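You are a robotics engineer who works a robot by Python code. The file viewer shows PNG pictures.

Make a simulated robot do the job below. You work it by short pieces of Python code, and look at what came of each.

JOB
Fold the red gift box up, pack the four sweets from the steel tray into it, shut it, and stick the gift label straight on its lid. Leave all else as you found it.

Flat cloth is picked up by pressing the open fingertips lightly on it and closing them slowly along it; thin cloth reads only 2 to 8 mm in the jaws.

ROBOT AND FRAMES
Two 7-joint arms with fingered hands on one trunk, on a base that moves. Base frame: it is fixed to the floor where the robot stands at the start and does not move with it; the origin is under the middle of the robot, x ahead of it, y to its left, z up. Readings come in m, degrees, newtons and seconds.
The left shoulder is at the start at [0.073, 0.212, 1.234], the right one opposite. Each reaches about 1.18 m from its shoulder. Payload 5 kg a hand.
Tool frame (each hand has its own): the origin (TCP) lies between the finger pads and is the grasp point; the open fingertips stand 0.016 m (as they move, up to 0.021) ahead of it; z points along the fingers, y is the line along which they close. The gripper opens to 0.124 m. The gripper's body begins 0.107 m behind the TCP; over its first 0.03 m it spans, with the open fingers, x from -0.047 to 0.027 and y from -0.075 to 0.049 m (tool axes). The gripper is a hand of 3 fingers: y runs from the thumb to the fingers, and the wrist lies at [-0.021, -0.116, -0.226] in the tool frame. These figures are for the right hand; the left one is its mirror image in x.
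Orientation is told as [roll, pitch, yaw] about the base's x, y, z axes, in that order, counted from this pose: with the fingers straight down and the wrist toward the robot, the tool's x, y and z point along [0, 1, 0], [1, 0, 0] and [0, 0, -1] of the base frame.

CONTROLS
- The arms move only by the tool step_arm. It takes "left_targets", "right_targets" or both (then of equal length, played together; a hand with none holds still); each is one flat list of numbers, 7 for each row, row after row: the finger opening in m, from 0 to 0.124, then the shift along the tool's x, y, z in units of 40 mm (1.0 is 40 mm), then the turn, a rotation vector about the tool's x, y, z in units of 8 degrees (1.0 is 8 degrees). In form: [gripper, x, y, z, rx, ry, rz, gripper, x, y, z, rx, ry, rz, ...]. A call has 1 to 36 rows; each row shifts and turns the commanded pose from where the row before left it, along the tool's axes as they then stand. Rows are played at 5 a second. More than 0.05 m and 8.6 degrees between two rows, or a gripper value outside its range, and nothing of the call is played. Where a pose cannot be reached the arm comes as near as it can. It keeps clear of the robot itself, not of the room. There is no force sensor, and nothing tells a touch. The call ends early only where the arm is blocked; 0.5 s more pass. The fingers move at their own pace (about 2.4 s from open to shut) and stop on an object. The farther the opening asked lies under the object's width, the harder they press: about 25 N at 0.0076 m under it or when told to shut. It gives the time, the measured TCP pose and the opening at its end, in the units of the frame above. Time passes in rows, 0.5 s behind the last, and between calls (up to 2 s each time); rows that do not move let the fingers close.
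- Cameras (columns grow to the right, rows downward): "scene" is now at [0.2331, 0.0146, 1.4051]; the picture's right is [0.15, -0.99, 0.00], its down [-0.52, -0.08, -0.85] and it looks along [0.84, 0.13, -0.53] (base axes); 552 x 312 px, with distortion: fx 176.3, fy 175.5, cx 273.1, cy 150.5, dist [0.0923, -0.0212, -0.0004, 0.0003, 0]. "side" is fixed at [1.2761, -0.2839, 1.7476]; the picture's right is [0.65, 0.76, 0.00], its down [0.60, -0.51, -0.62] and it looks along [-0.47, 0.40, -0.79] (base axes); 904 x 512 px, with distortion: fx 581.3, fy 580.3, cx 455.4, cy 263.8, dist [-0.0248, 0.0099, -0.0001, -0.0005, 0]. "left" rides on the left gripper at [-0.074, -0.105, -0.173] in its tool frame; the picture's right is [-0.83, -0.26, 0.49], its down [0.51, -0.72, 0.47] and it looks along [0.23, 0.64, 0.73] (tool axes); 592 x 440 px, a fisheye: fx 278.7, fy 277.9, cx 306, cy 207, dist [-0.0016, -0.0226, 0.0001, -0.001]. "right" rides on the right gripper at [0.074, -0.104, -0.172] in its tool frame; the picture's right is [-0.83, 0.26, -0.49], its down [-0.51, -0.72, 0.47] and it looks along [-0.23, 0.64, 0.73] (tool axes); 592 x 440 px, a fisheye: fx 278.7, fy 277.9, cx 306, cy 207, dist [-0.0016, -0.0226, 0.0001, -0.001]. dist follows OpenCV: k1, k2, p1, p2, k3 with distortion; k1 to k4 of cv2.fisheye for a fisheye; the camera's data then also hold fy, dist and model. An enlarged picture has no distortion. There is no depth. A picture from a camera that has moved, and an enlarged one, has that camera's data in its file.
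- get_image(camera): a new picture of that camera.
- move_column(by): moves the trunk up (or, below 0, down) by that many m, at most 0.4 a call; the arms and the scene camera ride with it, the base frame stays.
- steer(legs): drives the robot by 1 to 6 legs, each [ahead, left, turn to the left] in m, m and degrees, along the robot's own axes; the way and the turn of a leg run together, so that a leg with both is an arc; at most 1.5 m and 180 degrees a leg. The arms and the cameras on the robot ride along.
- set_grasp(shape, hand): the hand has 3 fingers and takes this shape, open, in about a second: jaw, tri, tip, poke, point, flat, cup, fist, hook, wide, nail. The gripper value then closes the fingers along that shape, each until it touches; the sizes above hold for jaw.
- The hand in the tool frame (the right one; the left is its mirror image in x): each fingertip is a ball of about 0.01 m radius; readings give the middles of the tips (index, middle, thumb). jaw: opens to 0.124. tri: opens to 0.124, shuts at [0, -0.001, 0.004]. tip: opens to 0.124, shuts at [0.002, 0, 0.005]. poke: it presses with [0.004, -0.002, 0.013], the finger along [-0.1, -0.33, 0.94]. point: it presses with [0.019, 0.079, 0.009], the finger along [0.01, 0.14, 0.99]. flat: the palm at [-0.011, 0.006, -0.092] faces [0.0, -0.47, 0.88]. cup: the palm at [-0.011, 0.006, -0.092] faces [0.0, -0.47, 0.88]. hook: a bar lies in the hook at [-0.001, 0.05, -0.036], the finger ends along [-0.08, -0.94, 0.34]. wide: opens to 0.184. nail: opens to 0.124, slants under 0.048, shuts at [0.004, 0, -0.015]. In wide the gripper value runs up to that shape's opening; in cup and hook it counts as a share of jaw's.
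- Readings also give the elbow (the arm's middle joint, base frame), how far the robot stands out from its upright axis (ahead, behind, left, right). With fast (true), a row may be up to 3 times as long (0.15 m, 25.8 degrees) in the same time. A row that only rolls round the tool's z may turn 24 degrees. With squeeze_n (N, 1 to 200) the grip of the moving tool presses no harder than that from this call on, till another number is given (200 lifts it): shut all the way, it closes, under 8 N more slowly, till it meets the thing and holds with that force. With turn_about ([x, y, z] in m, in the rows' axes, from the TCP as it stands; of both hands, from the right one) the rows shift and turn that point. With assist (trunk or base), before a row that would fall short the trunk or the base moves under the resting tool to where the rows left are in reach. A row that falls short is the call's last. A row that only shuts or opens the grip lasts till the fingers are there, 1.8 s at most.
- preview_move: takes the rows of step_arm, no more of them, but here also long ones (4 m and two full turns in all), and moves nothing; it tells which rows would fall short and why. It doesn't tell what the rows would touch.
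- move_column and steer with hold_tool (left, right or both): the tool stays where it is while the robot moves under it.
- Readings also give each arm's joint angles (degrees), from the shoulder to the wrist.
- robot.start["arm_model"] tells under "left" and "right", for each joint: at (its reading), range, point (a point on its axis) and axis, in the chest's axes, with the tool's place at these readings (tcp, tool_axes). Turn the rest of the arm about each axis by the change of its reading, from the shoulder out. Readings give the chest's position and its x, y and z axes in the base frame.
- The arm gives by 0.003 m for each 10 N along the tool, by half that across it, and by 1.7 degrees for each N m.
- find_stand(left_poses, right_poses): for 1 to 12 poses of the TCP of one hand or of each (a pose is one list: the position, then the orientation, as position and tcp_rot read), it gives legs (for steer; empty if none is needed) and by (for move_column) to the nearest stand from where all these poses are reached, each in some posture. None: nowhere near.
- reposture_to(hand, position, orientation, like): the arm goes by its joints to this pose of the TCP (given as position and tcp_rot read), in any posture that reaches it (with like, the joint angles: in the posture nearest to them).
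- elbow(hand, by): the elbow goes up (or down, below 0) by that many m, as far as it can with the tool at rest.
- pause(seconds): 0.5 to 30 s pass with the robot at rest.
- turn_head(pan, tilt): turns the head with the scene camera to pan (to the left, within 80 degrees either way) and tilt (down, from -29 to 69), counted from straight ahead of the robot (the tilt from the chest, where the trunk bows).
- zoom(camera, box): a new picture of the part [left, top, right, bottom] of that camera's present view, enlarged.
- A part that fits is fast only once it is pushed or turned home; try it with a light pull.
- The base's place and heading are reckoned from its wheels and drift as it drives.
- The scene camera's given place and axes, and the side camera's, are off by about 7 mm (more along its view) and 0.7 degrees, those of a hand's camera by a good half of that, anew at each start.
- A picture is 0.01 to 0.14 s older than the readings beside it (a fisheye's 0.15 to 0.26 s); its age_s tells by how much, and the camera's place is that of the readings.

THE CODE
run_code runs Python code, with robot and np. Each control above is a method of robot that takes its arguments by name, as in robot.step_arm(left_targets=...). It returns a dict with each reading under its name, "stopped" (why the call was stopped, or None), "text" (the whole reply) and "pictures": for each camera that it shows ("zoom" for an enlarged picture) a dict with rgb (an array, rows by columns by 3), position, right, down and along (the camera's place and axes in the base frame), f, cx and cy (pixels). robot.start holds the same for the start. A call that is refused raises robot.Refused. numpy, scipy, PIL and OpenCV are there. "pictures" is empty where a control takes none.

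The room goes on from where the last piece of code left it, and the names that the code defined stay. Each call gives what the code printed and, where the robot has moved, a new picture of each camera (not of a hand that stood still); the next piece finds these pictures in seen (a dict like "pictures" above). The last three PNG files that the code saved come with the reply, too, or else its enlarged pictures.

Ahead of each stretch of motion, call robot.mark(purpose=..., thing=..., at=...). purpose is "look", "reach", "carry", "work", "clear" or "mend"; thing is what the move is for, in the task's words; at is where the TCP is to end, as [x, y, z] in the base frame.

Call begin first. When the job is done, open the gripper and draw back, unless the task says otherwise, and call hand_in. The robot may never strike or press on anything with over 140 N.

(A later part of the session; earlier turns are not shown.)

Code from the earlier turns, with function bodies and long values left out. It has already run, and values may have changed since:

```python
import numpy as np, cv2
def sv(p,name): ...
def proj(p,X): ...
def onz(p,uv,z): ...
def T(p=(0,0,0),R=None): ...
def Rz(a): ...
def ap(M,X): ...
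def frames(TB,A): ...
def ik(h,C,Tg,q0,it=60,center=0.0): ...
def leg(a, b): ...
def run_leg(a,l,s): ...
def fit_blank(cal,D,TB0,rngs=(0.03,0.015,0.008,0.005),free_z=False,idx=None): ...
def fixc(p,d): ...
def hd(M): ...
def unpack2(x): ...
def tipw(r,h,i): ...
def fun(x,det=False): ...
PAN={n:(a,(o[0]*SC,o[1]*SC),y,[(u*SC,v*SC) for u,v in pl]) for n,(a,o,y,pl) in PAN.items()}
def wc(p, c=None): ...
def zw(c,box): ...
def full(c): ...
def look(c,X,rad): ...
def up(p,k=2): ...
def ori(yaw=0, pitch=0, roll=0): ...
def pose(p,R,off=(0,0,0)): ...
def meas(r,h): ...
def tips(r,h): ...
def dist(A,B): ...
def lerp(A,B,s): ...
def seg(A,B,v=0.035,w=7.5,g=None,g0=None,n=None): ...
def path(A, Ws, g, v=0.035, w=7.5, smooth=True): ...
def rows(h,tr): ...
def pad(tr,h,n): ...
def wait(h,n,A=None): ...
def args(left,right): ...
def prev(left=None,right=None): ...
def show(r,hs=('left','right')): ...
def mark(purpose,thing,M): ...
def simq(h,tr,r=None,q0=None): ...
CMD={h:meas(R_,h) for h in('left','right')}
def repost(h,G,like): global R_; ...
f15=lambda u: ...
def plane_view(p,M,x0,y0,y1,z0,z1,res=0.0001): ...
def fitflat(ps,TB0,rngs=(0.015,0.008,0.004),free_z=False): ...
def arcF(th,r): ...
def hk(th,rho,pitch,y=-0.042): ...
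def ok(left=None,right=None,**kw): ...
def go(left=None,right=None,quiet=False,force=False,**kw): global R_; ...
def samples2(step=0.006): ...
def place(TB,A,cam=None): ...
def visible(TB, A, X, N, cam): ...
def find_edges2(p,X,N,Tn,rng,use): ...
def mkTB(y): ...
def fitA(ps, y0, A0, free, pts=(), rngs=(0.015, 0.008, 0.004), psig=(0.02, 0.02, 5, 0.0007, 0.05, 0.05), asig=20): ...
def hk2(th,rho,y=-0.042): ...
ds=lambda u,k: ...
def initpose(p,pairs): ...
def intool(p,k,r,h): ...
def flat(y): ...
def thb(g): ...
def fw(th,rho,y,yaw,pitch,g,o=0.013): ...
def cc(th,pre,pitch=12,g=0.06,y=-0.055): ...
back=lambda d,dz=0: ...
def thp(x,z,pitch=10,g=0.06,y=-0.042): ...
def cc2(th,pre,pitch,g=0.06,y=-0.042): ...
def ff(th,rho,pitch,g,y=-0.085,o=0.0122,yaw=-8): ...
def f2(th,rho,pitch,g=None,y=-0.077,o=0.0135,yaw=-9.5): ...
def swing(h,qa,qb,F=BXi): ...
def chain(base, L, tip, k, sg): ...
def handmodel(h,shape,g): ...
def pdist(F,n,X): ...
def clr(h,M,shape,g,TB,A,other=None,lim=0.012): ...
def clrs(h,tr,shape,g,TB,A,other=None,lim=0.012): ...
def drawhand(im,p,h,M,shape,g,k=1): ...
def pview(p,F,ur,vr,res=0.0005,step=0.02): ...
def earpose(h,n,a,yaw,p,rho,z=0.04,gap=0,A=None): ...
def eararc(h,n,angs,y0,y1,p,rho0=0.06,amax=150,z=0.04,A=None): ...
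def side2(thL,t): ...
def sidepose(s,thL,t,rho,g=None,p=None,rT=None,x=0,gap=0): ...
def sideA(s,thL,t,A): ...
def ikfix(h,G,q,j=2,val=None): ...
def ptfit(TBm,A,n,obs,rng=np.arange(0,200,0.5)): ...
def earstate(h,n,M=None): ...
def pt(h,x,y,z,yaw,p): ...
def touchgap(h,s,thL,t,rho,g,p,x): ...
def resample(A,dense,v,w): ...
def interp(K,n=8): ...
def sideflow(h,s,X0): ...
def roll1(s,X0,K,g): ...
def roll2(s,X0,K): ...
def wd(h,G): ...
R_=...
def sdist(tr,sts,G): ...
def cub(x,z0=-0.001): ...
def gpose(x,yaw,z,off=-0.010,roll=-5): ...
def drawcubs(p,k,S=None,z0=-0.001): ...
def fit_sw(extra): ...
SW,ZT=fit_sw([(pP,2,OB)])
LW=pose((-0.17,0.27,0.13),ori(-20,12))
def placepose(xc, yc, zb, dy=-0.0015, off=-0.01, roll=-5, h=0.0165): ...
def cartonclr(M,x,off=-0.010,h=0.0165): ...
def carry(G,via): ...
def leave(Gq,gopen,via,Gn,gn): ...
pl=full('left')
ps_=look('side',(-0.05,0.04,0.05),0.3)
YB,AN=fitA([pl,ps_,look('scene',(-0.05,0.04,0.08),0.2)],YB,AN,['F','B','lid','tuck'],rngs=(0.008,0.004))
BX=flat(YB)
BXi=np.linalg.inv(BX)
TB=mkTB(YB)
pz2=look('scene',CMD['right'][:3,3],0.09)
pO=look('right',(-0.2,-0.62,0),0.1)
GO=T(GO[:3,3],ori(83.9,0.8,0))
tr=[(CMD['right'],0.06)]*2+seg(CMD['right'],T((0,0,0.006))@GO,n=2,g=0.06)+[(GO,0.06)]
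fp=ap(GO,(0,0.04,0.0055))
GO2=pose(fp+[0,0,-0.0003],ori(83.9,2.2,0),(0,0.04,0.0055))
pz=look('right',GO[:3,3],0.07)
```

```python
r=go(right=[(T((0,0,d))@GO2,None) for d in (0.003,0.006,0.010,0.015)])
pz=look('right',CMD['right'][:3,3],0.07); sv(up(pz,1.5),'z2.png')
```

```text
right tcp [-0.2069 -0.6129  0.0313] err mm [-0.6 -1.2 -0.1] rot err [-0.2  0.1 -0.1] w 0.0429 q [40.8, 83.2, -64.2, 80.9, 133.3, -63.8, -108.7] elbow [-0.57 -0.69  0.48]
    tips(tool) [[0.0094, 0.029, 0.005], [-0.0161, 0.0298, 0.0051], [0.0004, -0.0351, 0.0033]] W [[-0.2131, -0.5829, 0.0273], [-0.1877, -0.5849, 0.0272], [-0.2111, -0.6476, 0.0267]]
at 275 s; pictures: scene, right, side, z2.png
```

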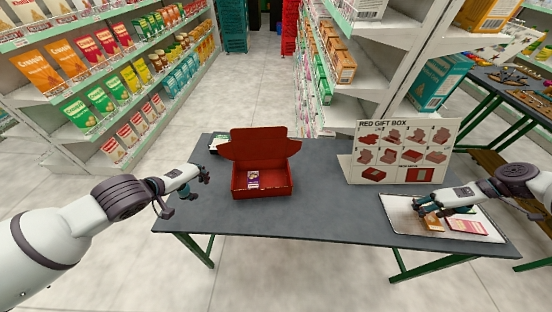

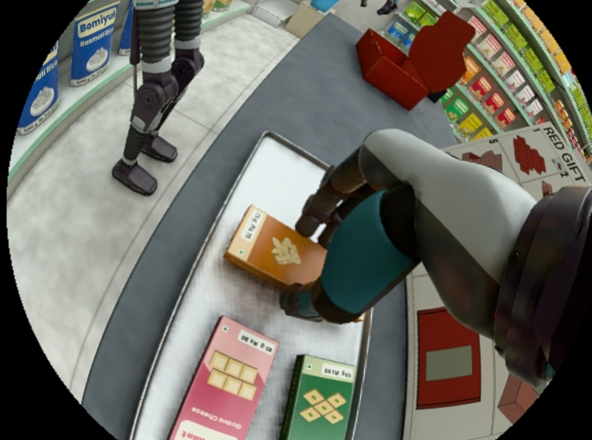

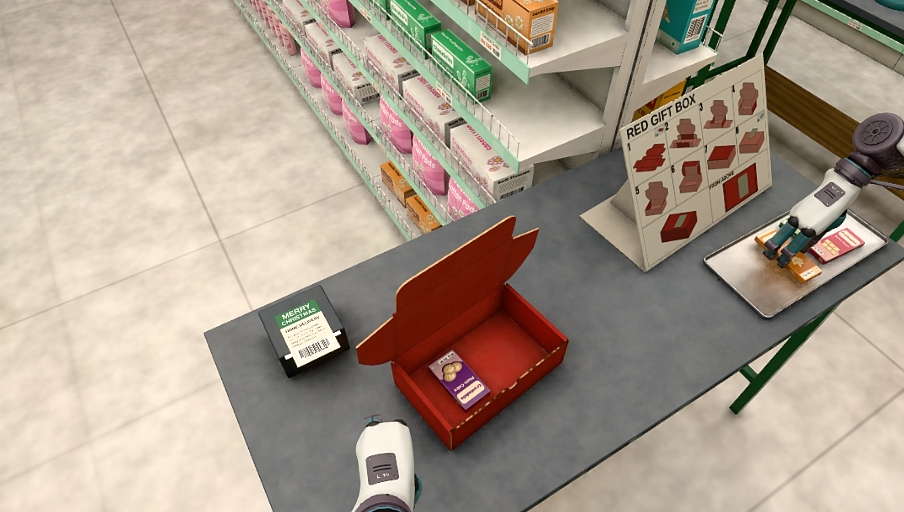

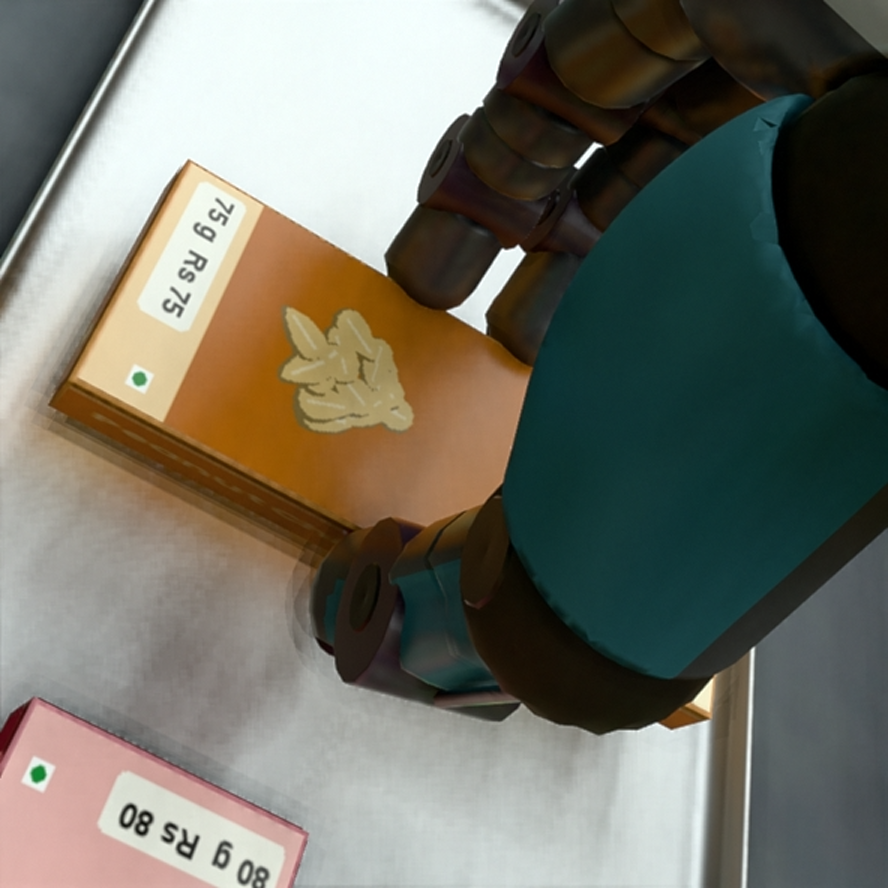

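```python
G=BX@T((0.004-0.007,-0.042+0.003,0.001+0.0168),ori(90,2.2,0))
up_=BX@T((-0.008,0,0.113-G[2,3]))@BXi@G
tr=path(CMD['right'],[pose((-0.205,-0.57,0.05),ori(84,2.2)),pose((-0.17,-0.33,0.06),ori(88,2.2)),BX@pose((-0.03,-0.2,0.118),ori(90,2.2)),up_,T((0,0,0.06))@G,T((0,0,0.02))@G],None,v=0.03)
tr=[(lerp(CMD['right'],tr[0][0],0.35),None)]+tr+[(T((0,0,0.007))@G,None),(G,None)]
def cclr(M,x,K):
    F=M@K; a,b=max(x[3:5])/2,min(x[3:5])/2
    P=np.array([(i*a,j*b,k*x[5]) for i in np.linspace(-1,1,9) for j in np.linspace(-1,1,5) for k in (0,1)]); P=ap(F,P); Fr=frames(TB,AN)
    d={n:round(float(pdist(Fr[n],n,P).min())*1000) for n in PAN if n!='base'}; return {n:v for n,v in d.items() if v<10}
K=np.linalg.inv(G)@BX@T((0.004,-0.042,0.001))
for i,(M,_) in enumerate(tr):
    o={**clr('right',M,'jaw',0.045,TB,AN,('left',CMD['left'],'jaw',0.04),0.006),**cclr(M,SW['orange'],K)}
    if o: print(i,o)
if ok(right=tr): mark('carry','sweets (orange carton)',G); r=go(right=tr)
pz=look('left',ap(BX,(0,0.0,0.02)),0.1); sv(up(pz,1.5),'z1.png')
pz2=look('right',ap(BX,(0,0.0,0.02)),0.12); sv(up(pz2,1.5),'z2.png')
```

```text
22 {'tuck/wrist': 3}
23 {'tuck/wrist': 2}
24 {'lid/wrist': 5, 'DR/wrist': 4, 'B': 8}
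25 {'lid/wrist': 6, 'DR/wrist': 2, 'B': 7}
26 {'base/indextip': 4, 'base/middletip': 3, 'base/thumbtip': 2, 'DR/wrist': 1, 'table/thumbtip': 5, 'B': 7}
right tcp [-0.0546  0.0064  0.0174] err mm [ 2.5 -0.5 -0.4] rot err [ 0.2 -0.2  0. ] w 0.0428 q [59.7, 34.3, -72.9, 90.3, 89.0, -56.6, -52.2] elbow [-0.3  -0.45  0.3 ]
    tips(tool) [[0.0094, 0.029, 0.005], [-0.0161, 0.0298, 0.0051], [0.0004, -0.0351, 0.0033]] W [[-0.0667, 0.0346, 0.0135], [-0.0414, 0.0377, 0.0136], [-0.0518, -0.0285, 0.0126]]
at 280 s; pictures: scene, right, side, z1.png, z2.png
```

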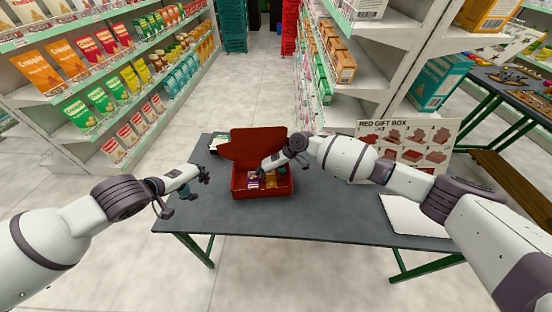

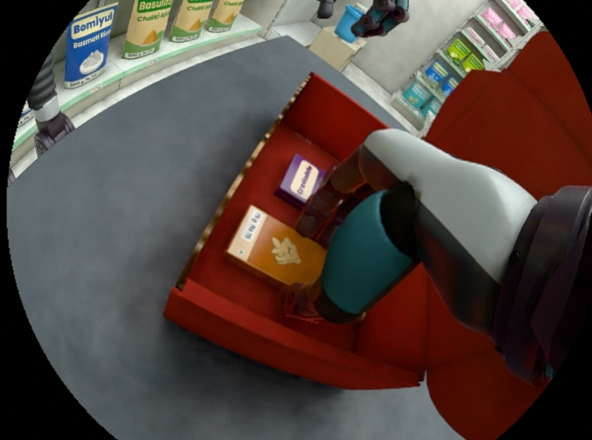

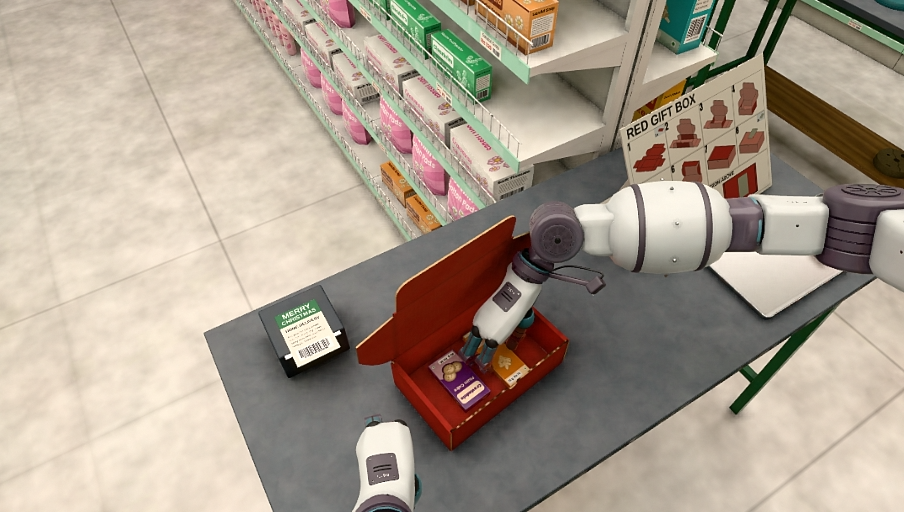

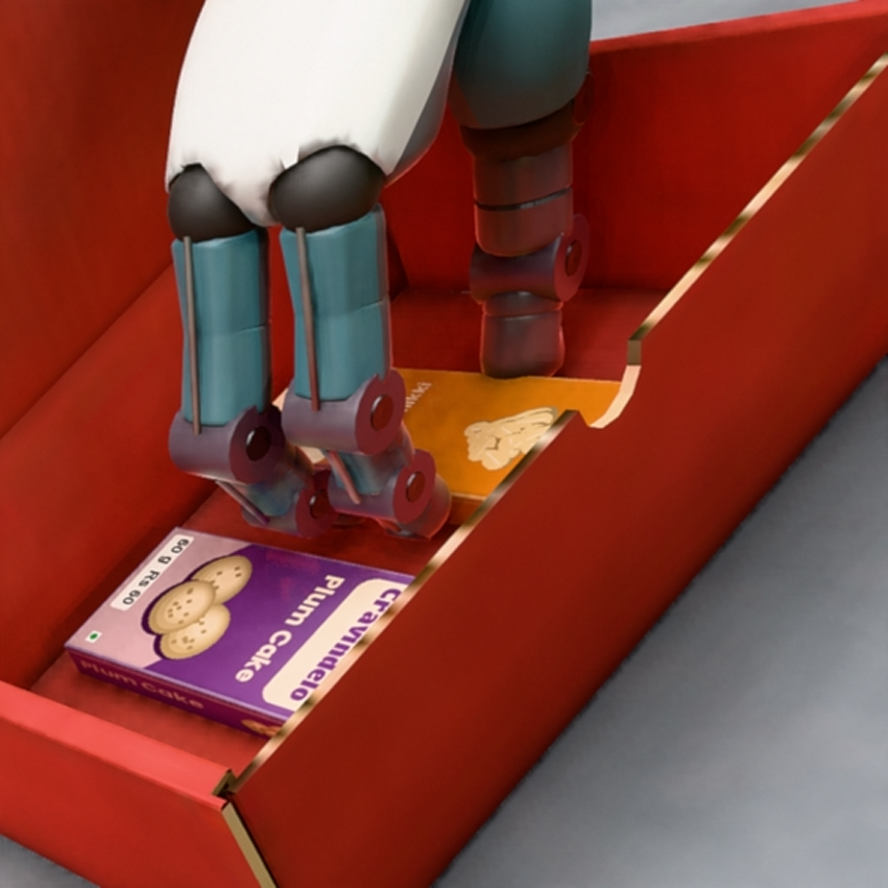

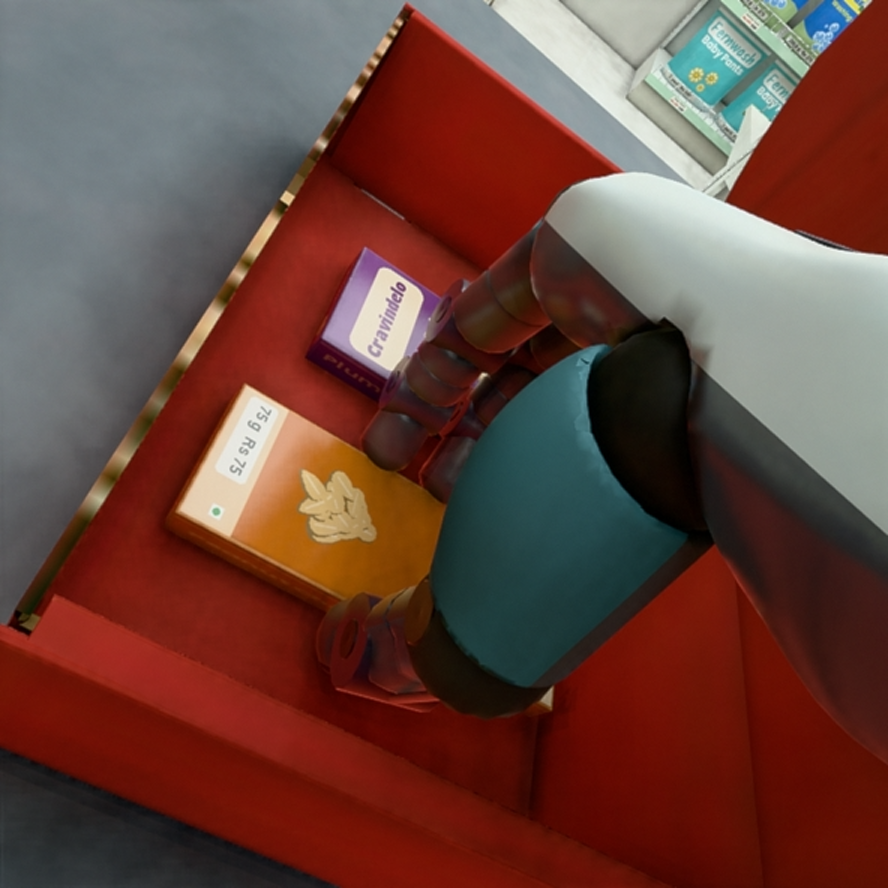

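```python
b0=look('right',ap(BX,(-0.04,0.121,0.0)),0.025)
def thumbpress(h,x,y,z,yaw,p,g=0.04): return BX@pose((x,y,z),ori(yaw,p),thb(g))
P1=thumbpress('left',-0.028,0.1228,0.097,-35,15); P2=thumbpress('left',-0.028,0.1228,0.0845,-35,15)
trL=path(CMD['left'],[T((0,0,0.02))@P1,P1],None,v=0.035)+seg(P1,P2,n=3)
clrs('left',trL,'jaw',0.04,TB,AN,('right',CMD['right'],'jaw',0.06),0.01)
trR=[(CMD['right'],0.058)]
if ok(trL,trR): mark('work','red gift box (press the left wall down on its tabs)',P2); r=go(trL,trR)
print(np.round(ap(BXi,tips(R_,'left')),4))
b1=look('right',ap(BX,(-0.04,0.121,0.0)),0.025); sv(np.hstack([b0['rgb'],b1['rgb']]),'z1.png')
pz=look('left',ap(BX,(-0.04,0.122,0.075)),0.04); sv(up(pz,1.5),'z2.png')
```

```text
row 4 {'Ls/thumbtip': 10}
  row 5 {'L/thumbtip': 7, 'Ls/thumbtip': 5, 'Li/thumbtip': 7}
  row 6 {'FL/thumbtip': 9, 'L/thumbtip': 3, 'Ls/thumbtip': 1, 'Li/thumbtip': 3}
  row 7 {'FL/thumbtip': 5, 'L/thumbtip': -1, 'Ls/thumbtip': -3, 'Li/thumbtip': -2}
left tcp [-0.0721  0.1526  0.0997] err mm [-0.1  1.1  4.1] rot err [0.2 0.1 0.2] w 0.0396 q [22.3, 46.1, -32.9, 121.2, 32.5, -51.6, 18.5] elbow [-0.54  0.54  0.22]
    tips(tool) [[-0.0089, 0.03, 0.0052], [0.0163, 0.0305, 0.0051], [-0.0002, -0.0294, 0.0035]] W [[-0.05, 0.1299, 0.1023], [-0.0372, 0.1516, 0.1025], [-0.0961, 0.166, 0.0888]]
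right tcp [-0.0551  0.006   0.0183] err mm [ 2.  -0.9  0.5] rot err [-0.2 -0.1  0. ] w 0.0614 q [59.9, 34.2, -73.0, 90.3, 88.6, -56.7, -51.8] elbow [-0.3  -0.45  0.3 ]
    tips(tool) [[0.0093, 0.0384, 0.0053], [-0.0156, 0.0389, 0.0057], [-0.0003, -0.0442, 0.0041]] W [[-0.0679, 0.0435, 0.0143], [-0.0431, 0.0463, 0.0139], [-0.0507, -0.0378, 0.0126]]
[[ 0.0153  0.0828  0.1023]
 [ 0.0301  0.1033  0.1025]
 [-0.0272  0.123   0.0888]]
at 282 s; pictures: scene, right, left, side, z1.png, z2.png
```

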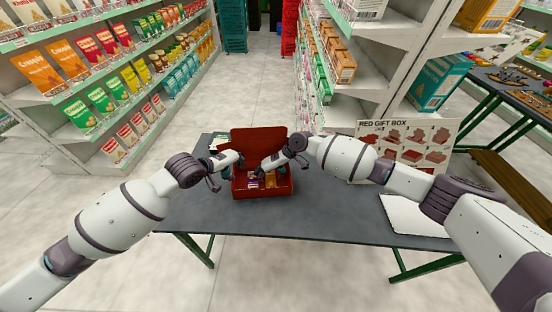

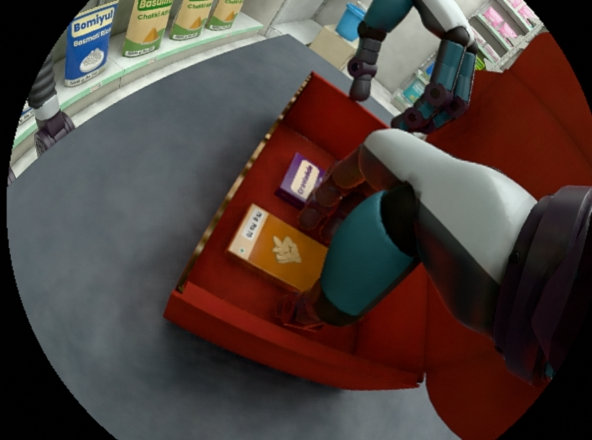

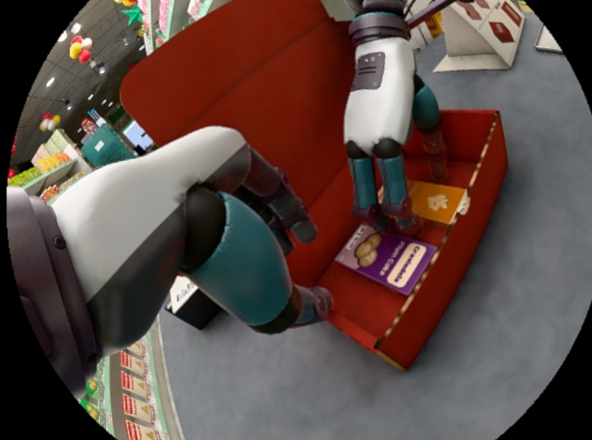

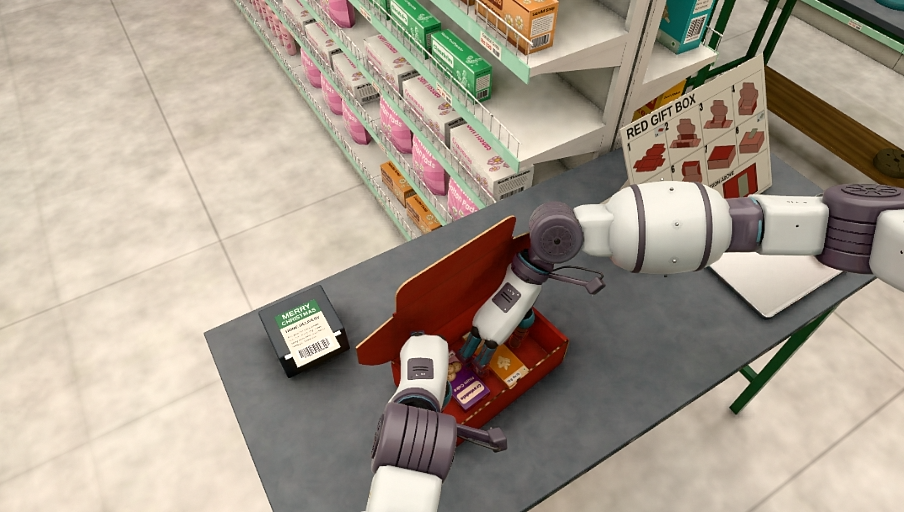

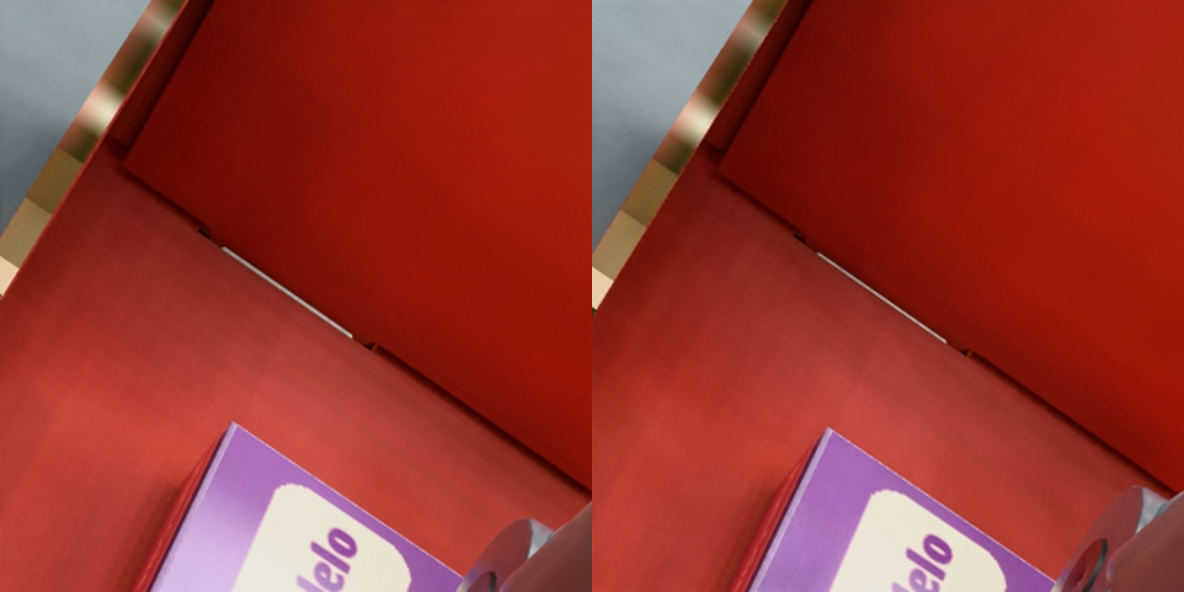

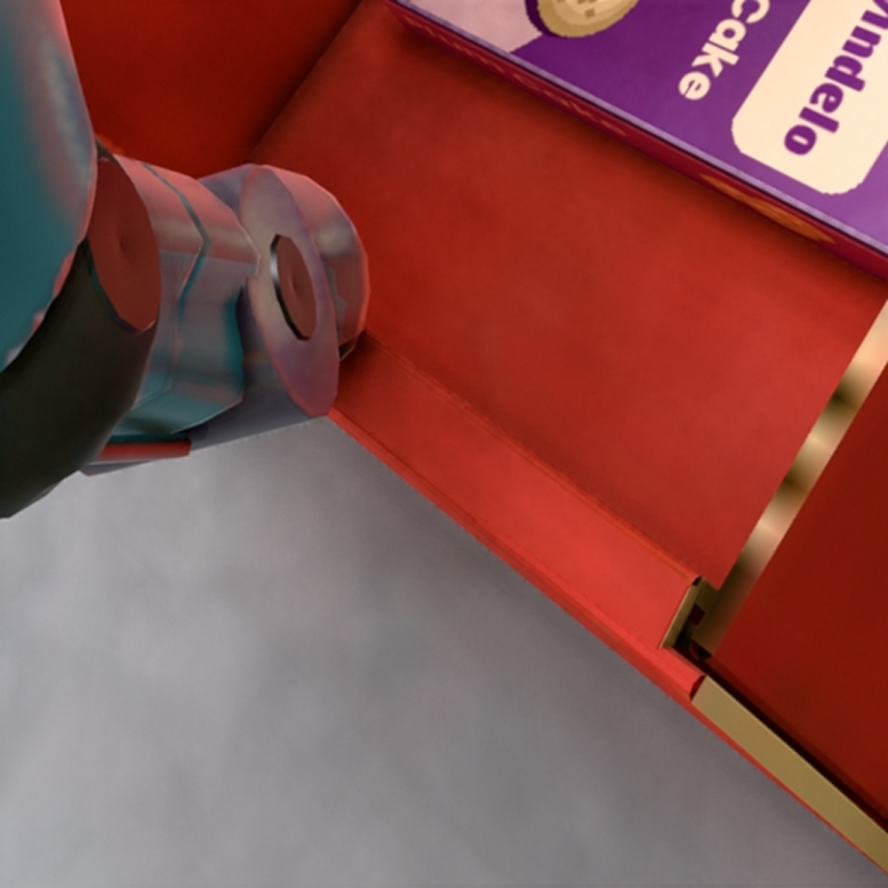

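```python
def enh(im,g=0.6): return (255*(im/255.)**g).astype(np.uint8)
def crop(p,u,rad,k): 
    x,y=int(u[0]),int(u[1]); return cv2.resize(enh(p['rgb'][y-rad:y+rad,x-rad:x+rad].astype(float)),None,fx=k,fy=k,interpolation=cv2.INTER_CUBIC)
sv(np.vstack([np.hstack([crop(b0,(212,240),40,7),crop(b0,(368,344),40,7)]),np.hstack([crop(b1,(215,245),40,7),crop(b1,(371,349),40,7)])]),'z1.png')
print(np.round(ap(BXi,b1['position']),3))
c1=look('left',ap(BX,(-0.04,-0.121,0.0)),0.04); sv(up(c1,1.5),'z2.png')
```

```text
[-0.075 -0.156  0.192]
at 282 s; pictures: z1.png, z2.png
```

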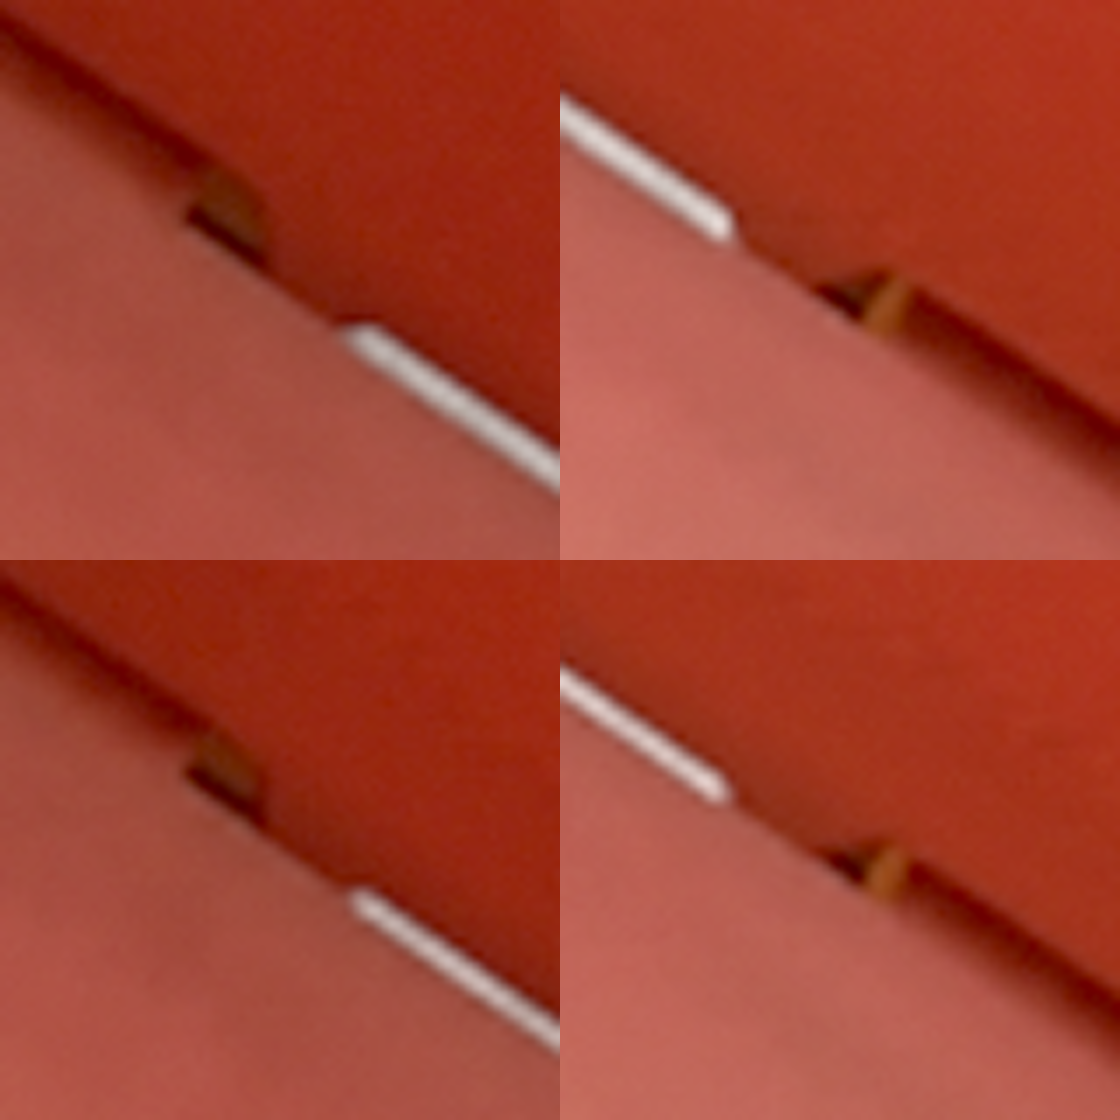

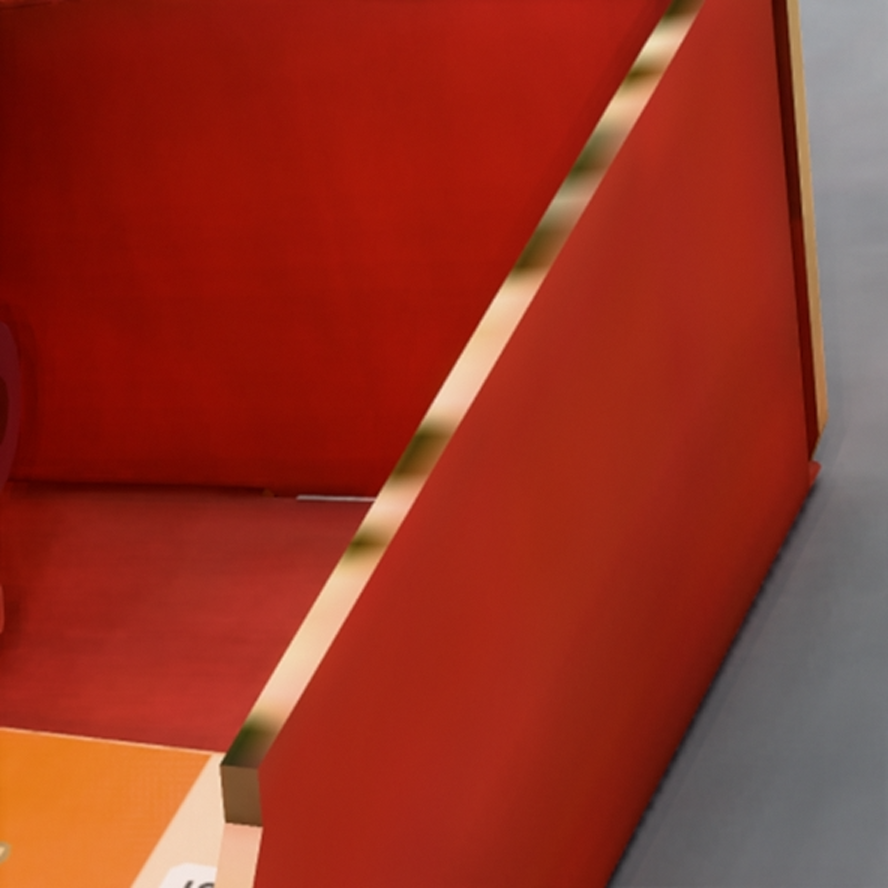

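```python
c1=look('left',ap(BX,(-0.027,-0.121,0.0)),0.025); print(np.round(ap(BXi,c1['position']),3))
g=c1['rgb'].astype(float); m=(g[...,1]>np.percentile(g[...,1],60))
u=proj(c1,ap(BX,(-0.027,-0.121,0.0)))[0]; print(u)
sv(cv2.resize(enh(g[int(u[1])-90:int(u[1])+90,int(u[0])-150:int(u[0])+150]),None,fx=4,fy=4,interpolation=cv2.INTER_CUBIC),'z1.png')
```

```text
[-0.16   0.129  0.238]
[279.6252 305.423 ]
at 282 s; pictures: z1.png
```

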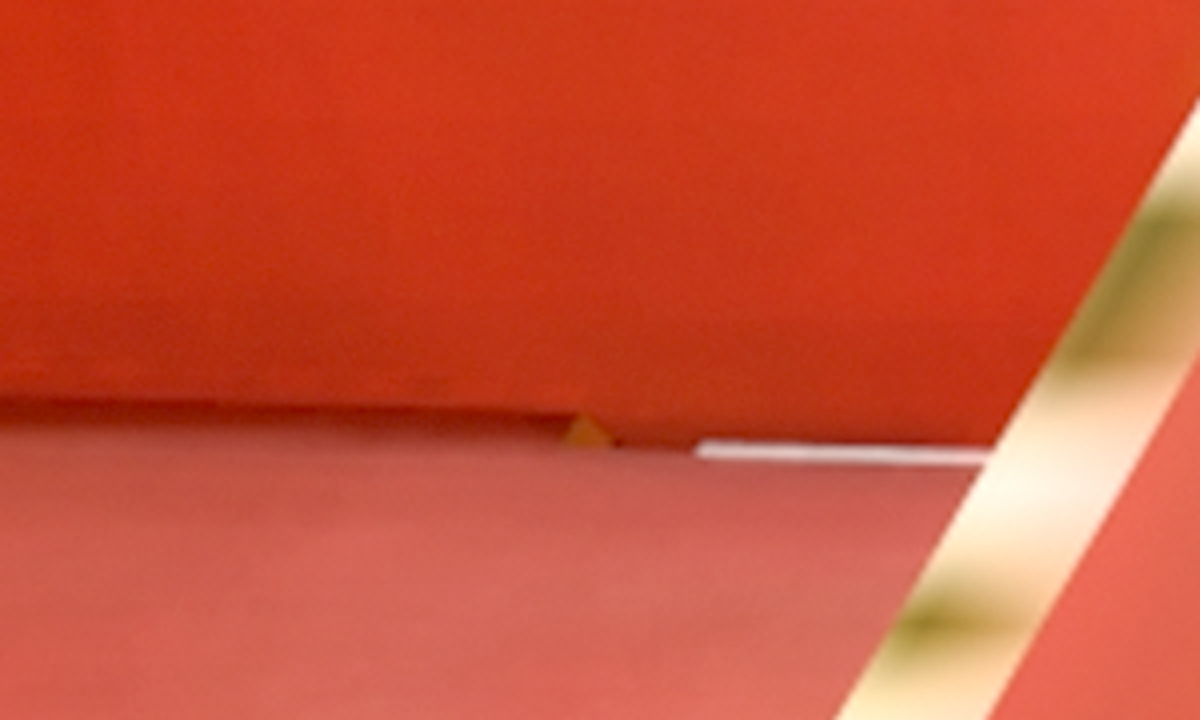

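```python
def gp2(x,yaw,z,off=-0.007,p=1.0): return T(np.array([x[0],x[1],z])-Rz(yaw)@np.array([0,off,0]),ori(yaw,p,0))
Kpre=gp2(SW['pink'],-7.85,0.075)
M0=CMD['right']; up_=BX@T((-0.012,0,0.113-M0[2,3]))@BXi@M0
trR=[(T((0,0,0.012))@M0,0.058)]+path(T((0,0,0.012))@M0,[up_,BX@pose((-0.04,-0.2,0.12),ori(75,0)),pose((-0.21,-0.5,0.1),ori(35,0)),Kpre],0.056,v=0.04)
Ml=CMD['left']; trL=path(Ml,[T((0,0,0.035))@Ml,LW],0.04,v=0.035)
for i,(M,g) in enumerate(trR[:12]):
    o=clr('right',M,'jaw',g,TB,AN,None,0.003)
    if o: print(i,o)
if ok(trL,trR): mark('reach','sweets (pink carton)',Kpre); r=go(trL,trR)
pK=look('right',(-0.2,-0.74,0),0.12); sv(drawcubs(pK,2,{n:SW[n] for n in('pink','green')},z0=ZT),'z1.png')
```

```text
left tcp [-0.1691  0.2688  0.1311] err mm [ 0.9 -1.2  1.1] rot err [-0.  -0.1  0.1] w 0.039 q [0.9, 64.1, -15.1, 134.9, 30.5, -49.0, 33.7] elbow [-0.65  0.63  0.33]
    tips(tool) [[-0.0089, 0.03, 0.0052], [0.0163, 0.0305, 0.0051], [0.0, -0.0315, 0.0035]] W [[-0.1435, 0.2501, 0.1323], [-0.1345, 0.2736, 0.1325], [-0.1974, 0.279, 0.121]]
right tcp [-0.2349 -0.7298  0.073 ] err mm [ 1.5 -1.7 -2. ] rot err [-0.1 -0.2  0.1] w 0.0557 q [48.3, 102.7, -83.9, 100.8, 66.0, -8.3, 31.6] elbow [-0.67 -0.69  0.61]
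    tips(tool) [[0.0089, 0.0365, 0.0048], [-0.0164, 0.037, 0.0054], [0.0, -0.0395, 0.0045]] W [[-0.1975, -0.7259, 0.0689], [-0.2003, -0.751, 0.0684], [-0.2739, -0.7245, 0.0676]]
at 287 s; pictures: scene, right, left, side, z1.png
```

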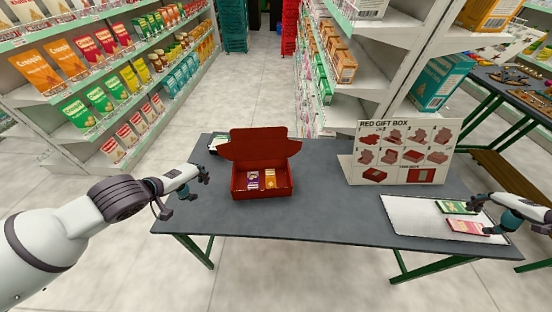

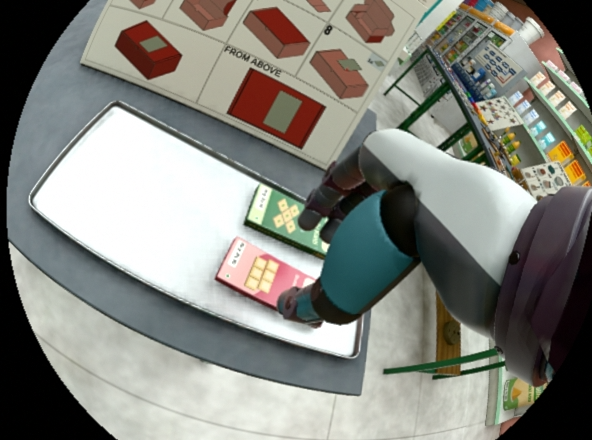

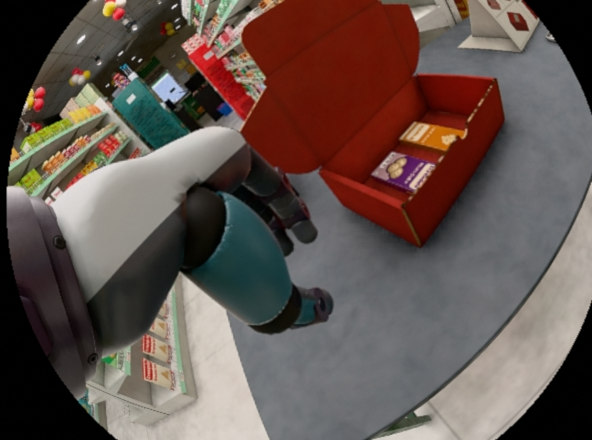

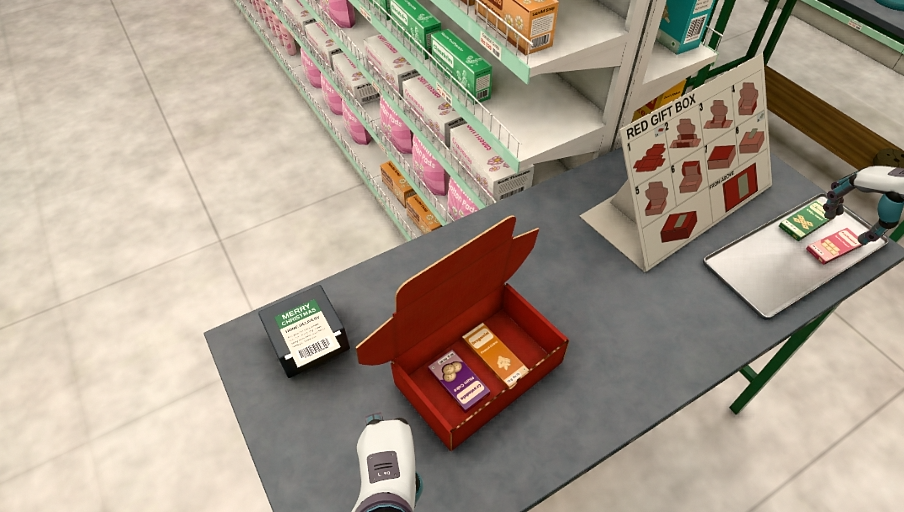

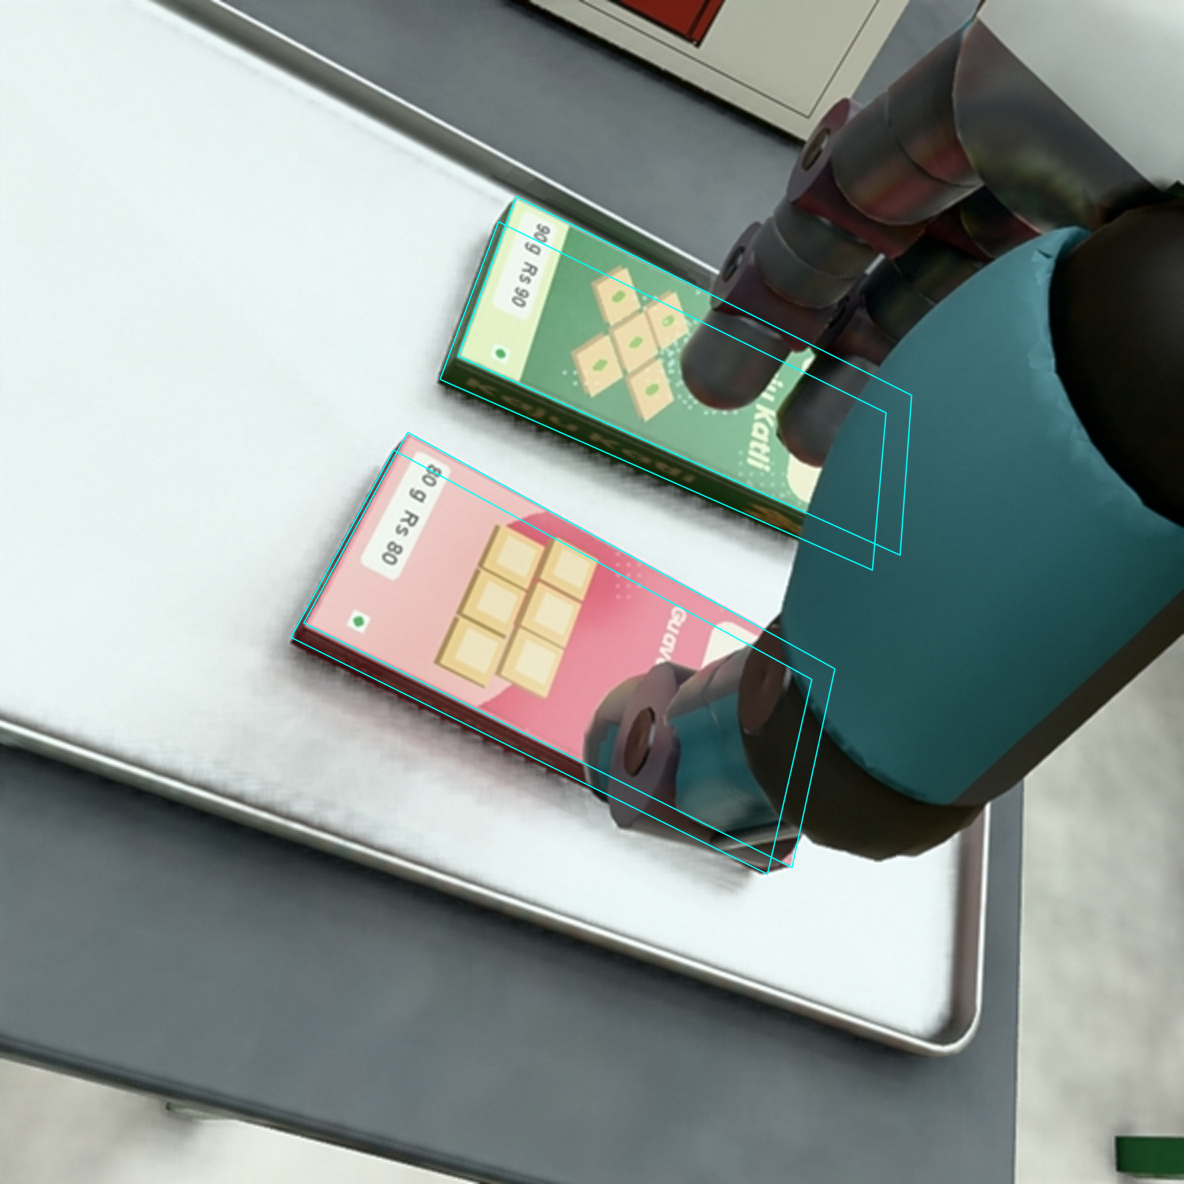

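```python
f=lambda us,z:np.round(onz(pK,[ds(u,2) for u in us],z),4).tolist()
for z in (0.008,0.012): print(z,'near rim',f([(300,820),(600,928),(880,1030)],z),'far rim',f([(300,58),(480,152),(690,258)],z),'end',f([(981,830),(978,1000)],z))
print('far foot',f([(300,88),(470,180)],ZT),'end foot',f([(947,860),(946,980)],ZT))
print('green',np.round(cub(SW['green'],ZT)[0],4).tolist()); print('pink',np.round(cub(SW['pink'],ZT)[0],4).tolist())
GK=gp2(SW['pink'],-7.85,0.0190)
tr=seg(CMD['right'],T((0,0,0.008))@GK,v=0.02,g=0.055)+[(GK,0.055)]
if ok(right=tr): mark('reach','sweets (pink carton)',GK); r=go(right=tr)
pz=look('right',GK[:3,3],0.07); sv(drawcubs(pz,1.5,{'o':SW['pink']},z0=ZT),'z2.png')
pz=look('scene',GK[:3,3],0.07); sv(up(pz,2),'z1.png')
```

```text
0.008 near rim [[-0.2857, -0.6866, 0.008], [-0.2895, -0.749, 0.008], [-0.2938, -0.817, 0.008]] far rim [[-0.1187, -0.6251, 0.008], [-0.1202, -0.6746, 0.008], [-0.1209, -0.7387, 0.008]] end [[-0.2462, -0.8437, 0.008], [-0.2828, -0.8433, 0.008]]
0.012 near rim [[-0.2866, -0.6859, 0.012], [-0.2903, -0.7472, 0.012], [-0.2945, -0.8141, 0.012]] far rim [[-0.1224, -0.6254, 0.012], [-0.1238, -0.6741, 0.012], [-0.1245, -0.7371, 0.012]] end [[-0.2477, -0.8403, 0.012], [-0.2837, -0.8399, 0.012]]
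far foot [[-0.1218, -0.6281, 0.0013], [-0.1247, -0.6757, 0.0013]] end foot [[-0.2533, -0.8389, 0.0013], [-0.2791, -0.8395, 0.0013]]
green [[-0.1333, -0.6862, 0.0135], [-0.1354, -0.812, 0.0135], [-0.1866, -0.8112, 0.0135], [-0.1845, -0.6854, 0.0135]]
pink [[-0.2062, -0.6807, 0.0112], [-0.222, -0.7956, 0.0112], [-0.2687, -0.7892, 0.0112], [-0.2528, -0.6743, 0.0112]]
right tcp [-0.2368 -0.7291  0.0198] err mm [-0.3 -1.   0.8] rot err [-0.2 -0.3  0.2] w 0.0546 q [59.8, 98.2, -98.1, 97.0, 47.5, -6.5, 47.7] elbow [-0.66 -0.69  0.57]
    tips(tool) [[0.0089, 0.0365, 0.0048], [-0.0166, 0.0367, 0.0048], [-0.0001, -0.0382, 0.0042]] W [[-0.1993, -0.7251, 0.0158], [-0.2025, -0.7504, 0.0159], [-0.2745, -0.7241, 0.0147]]
at 289 s; pictures: scene, right, side, z2.png, z1.png
```

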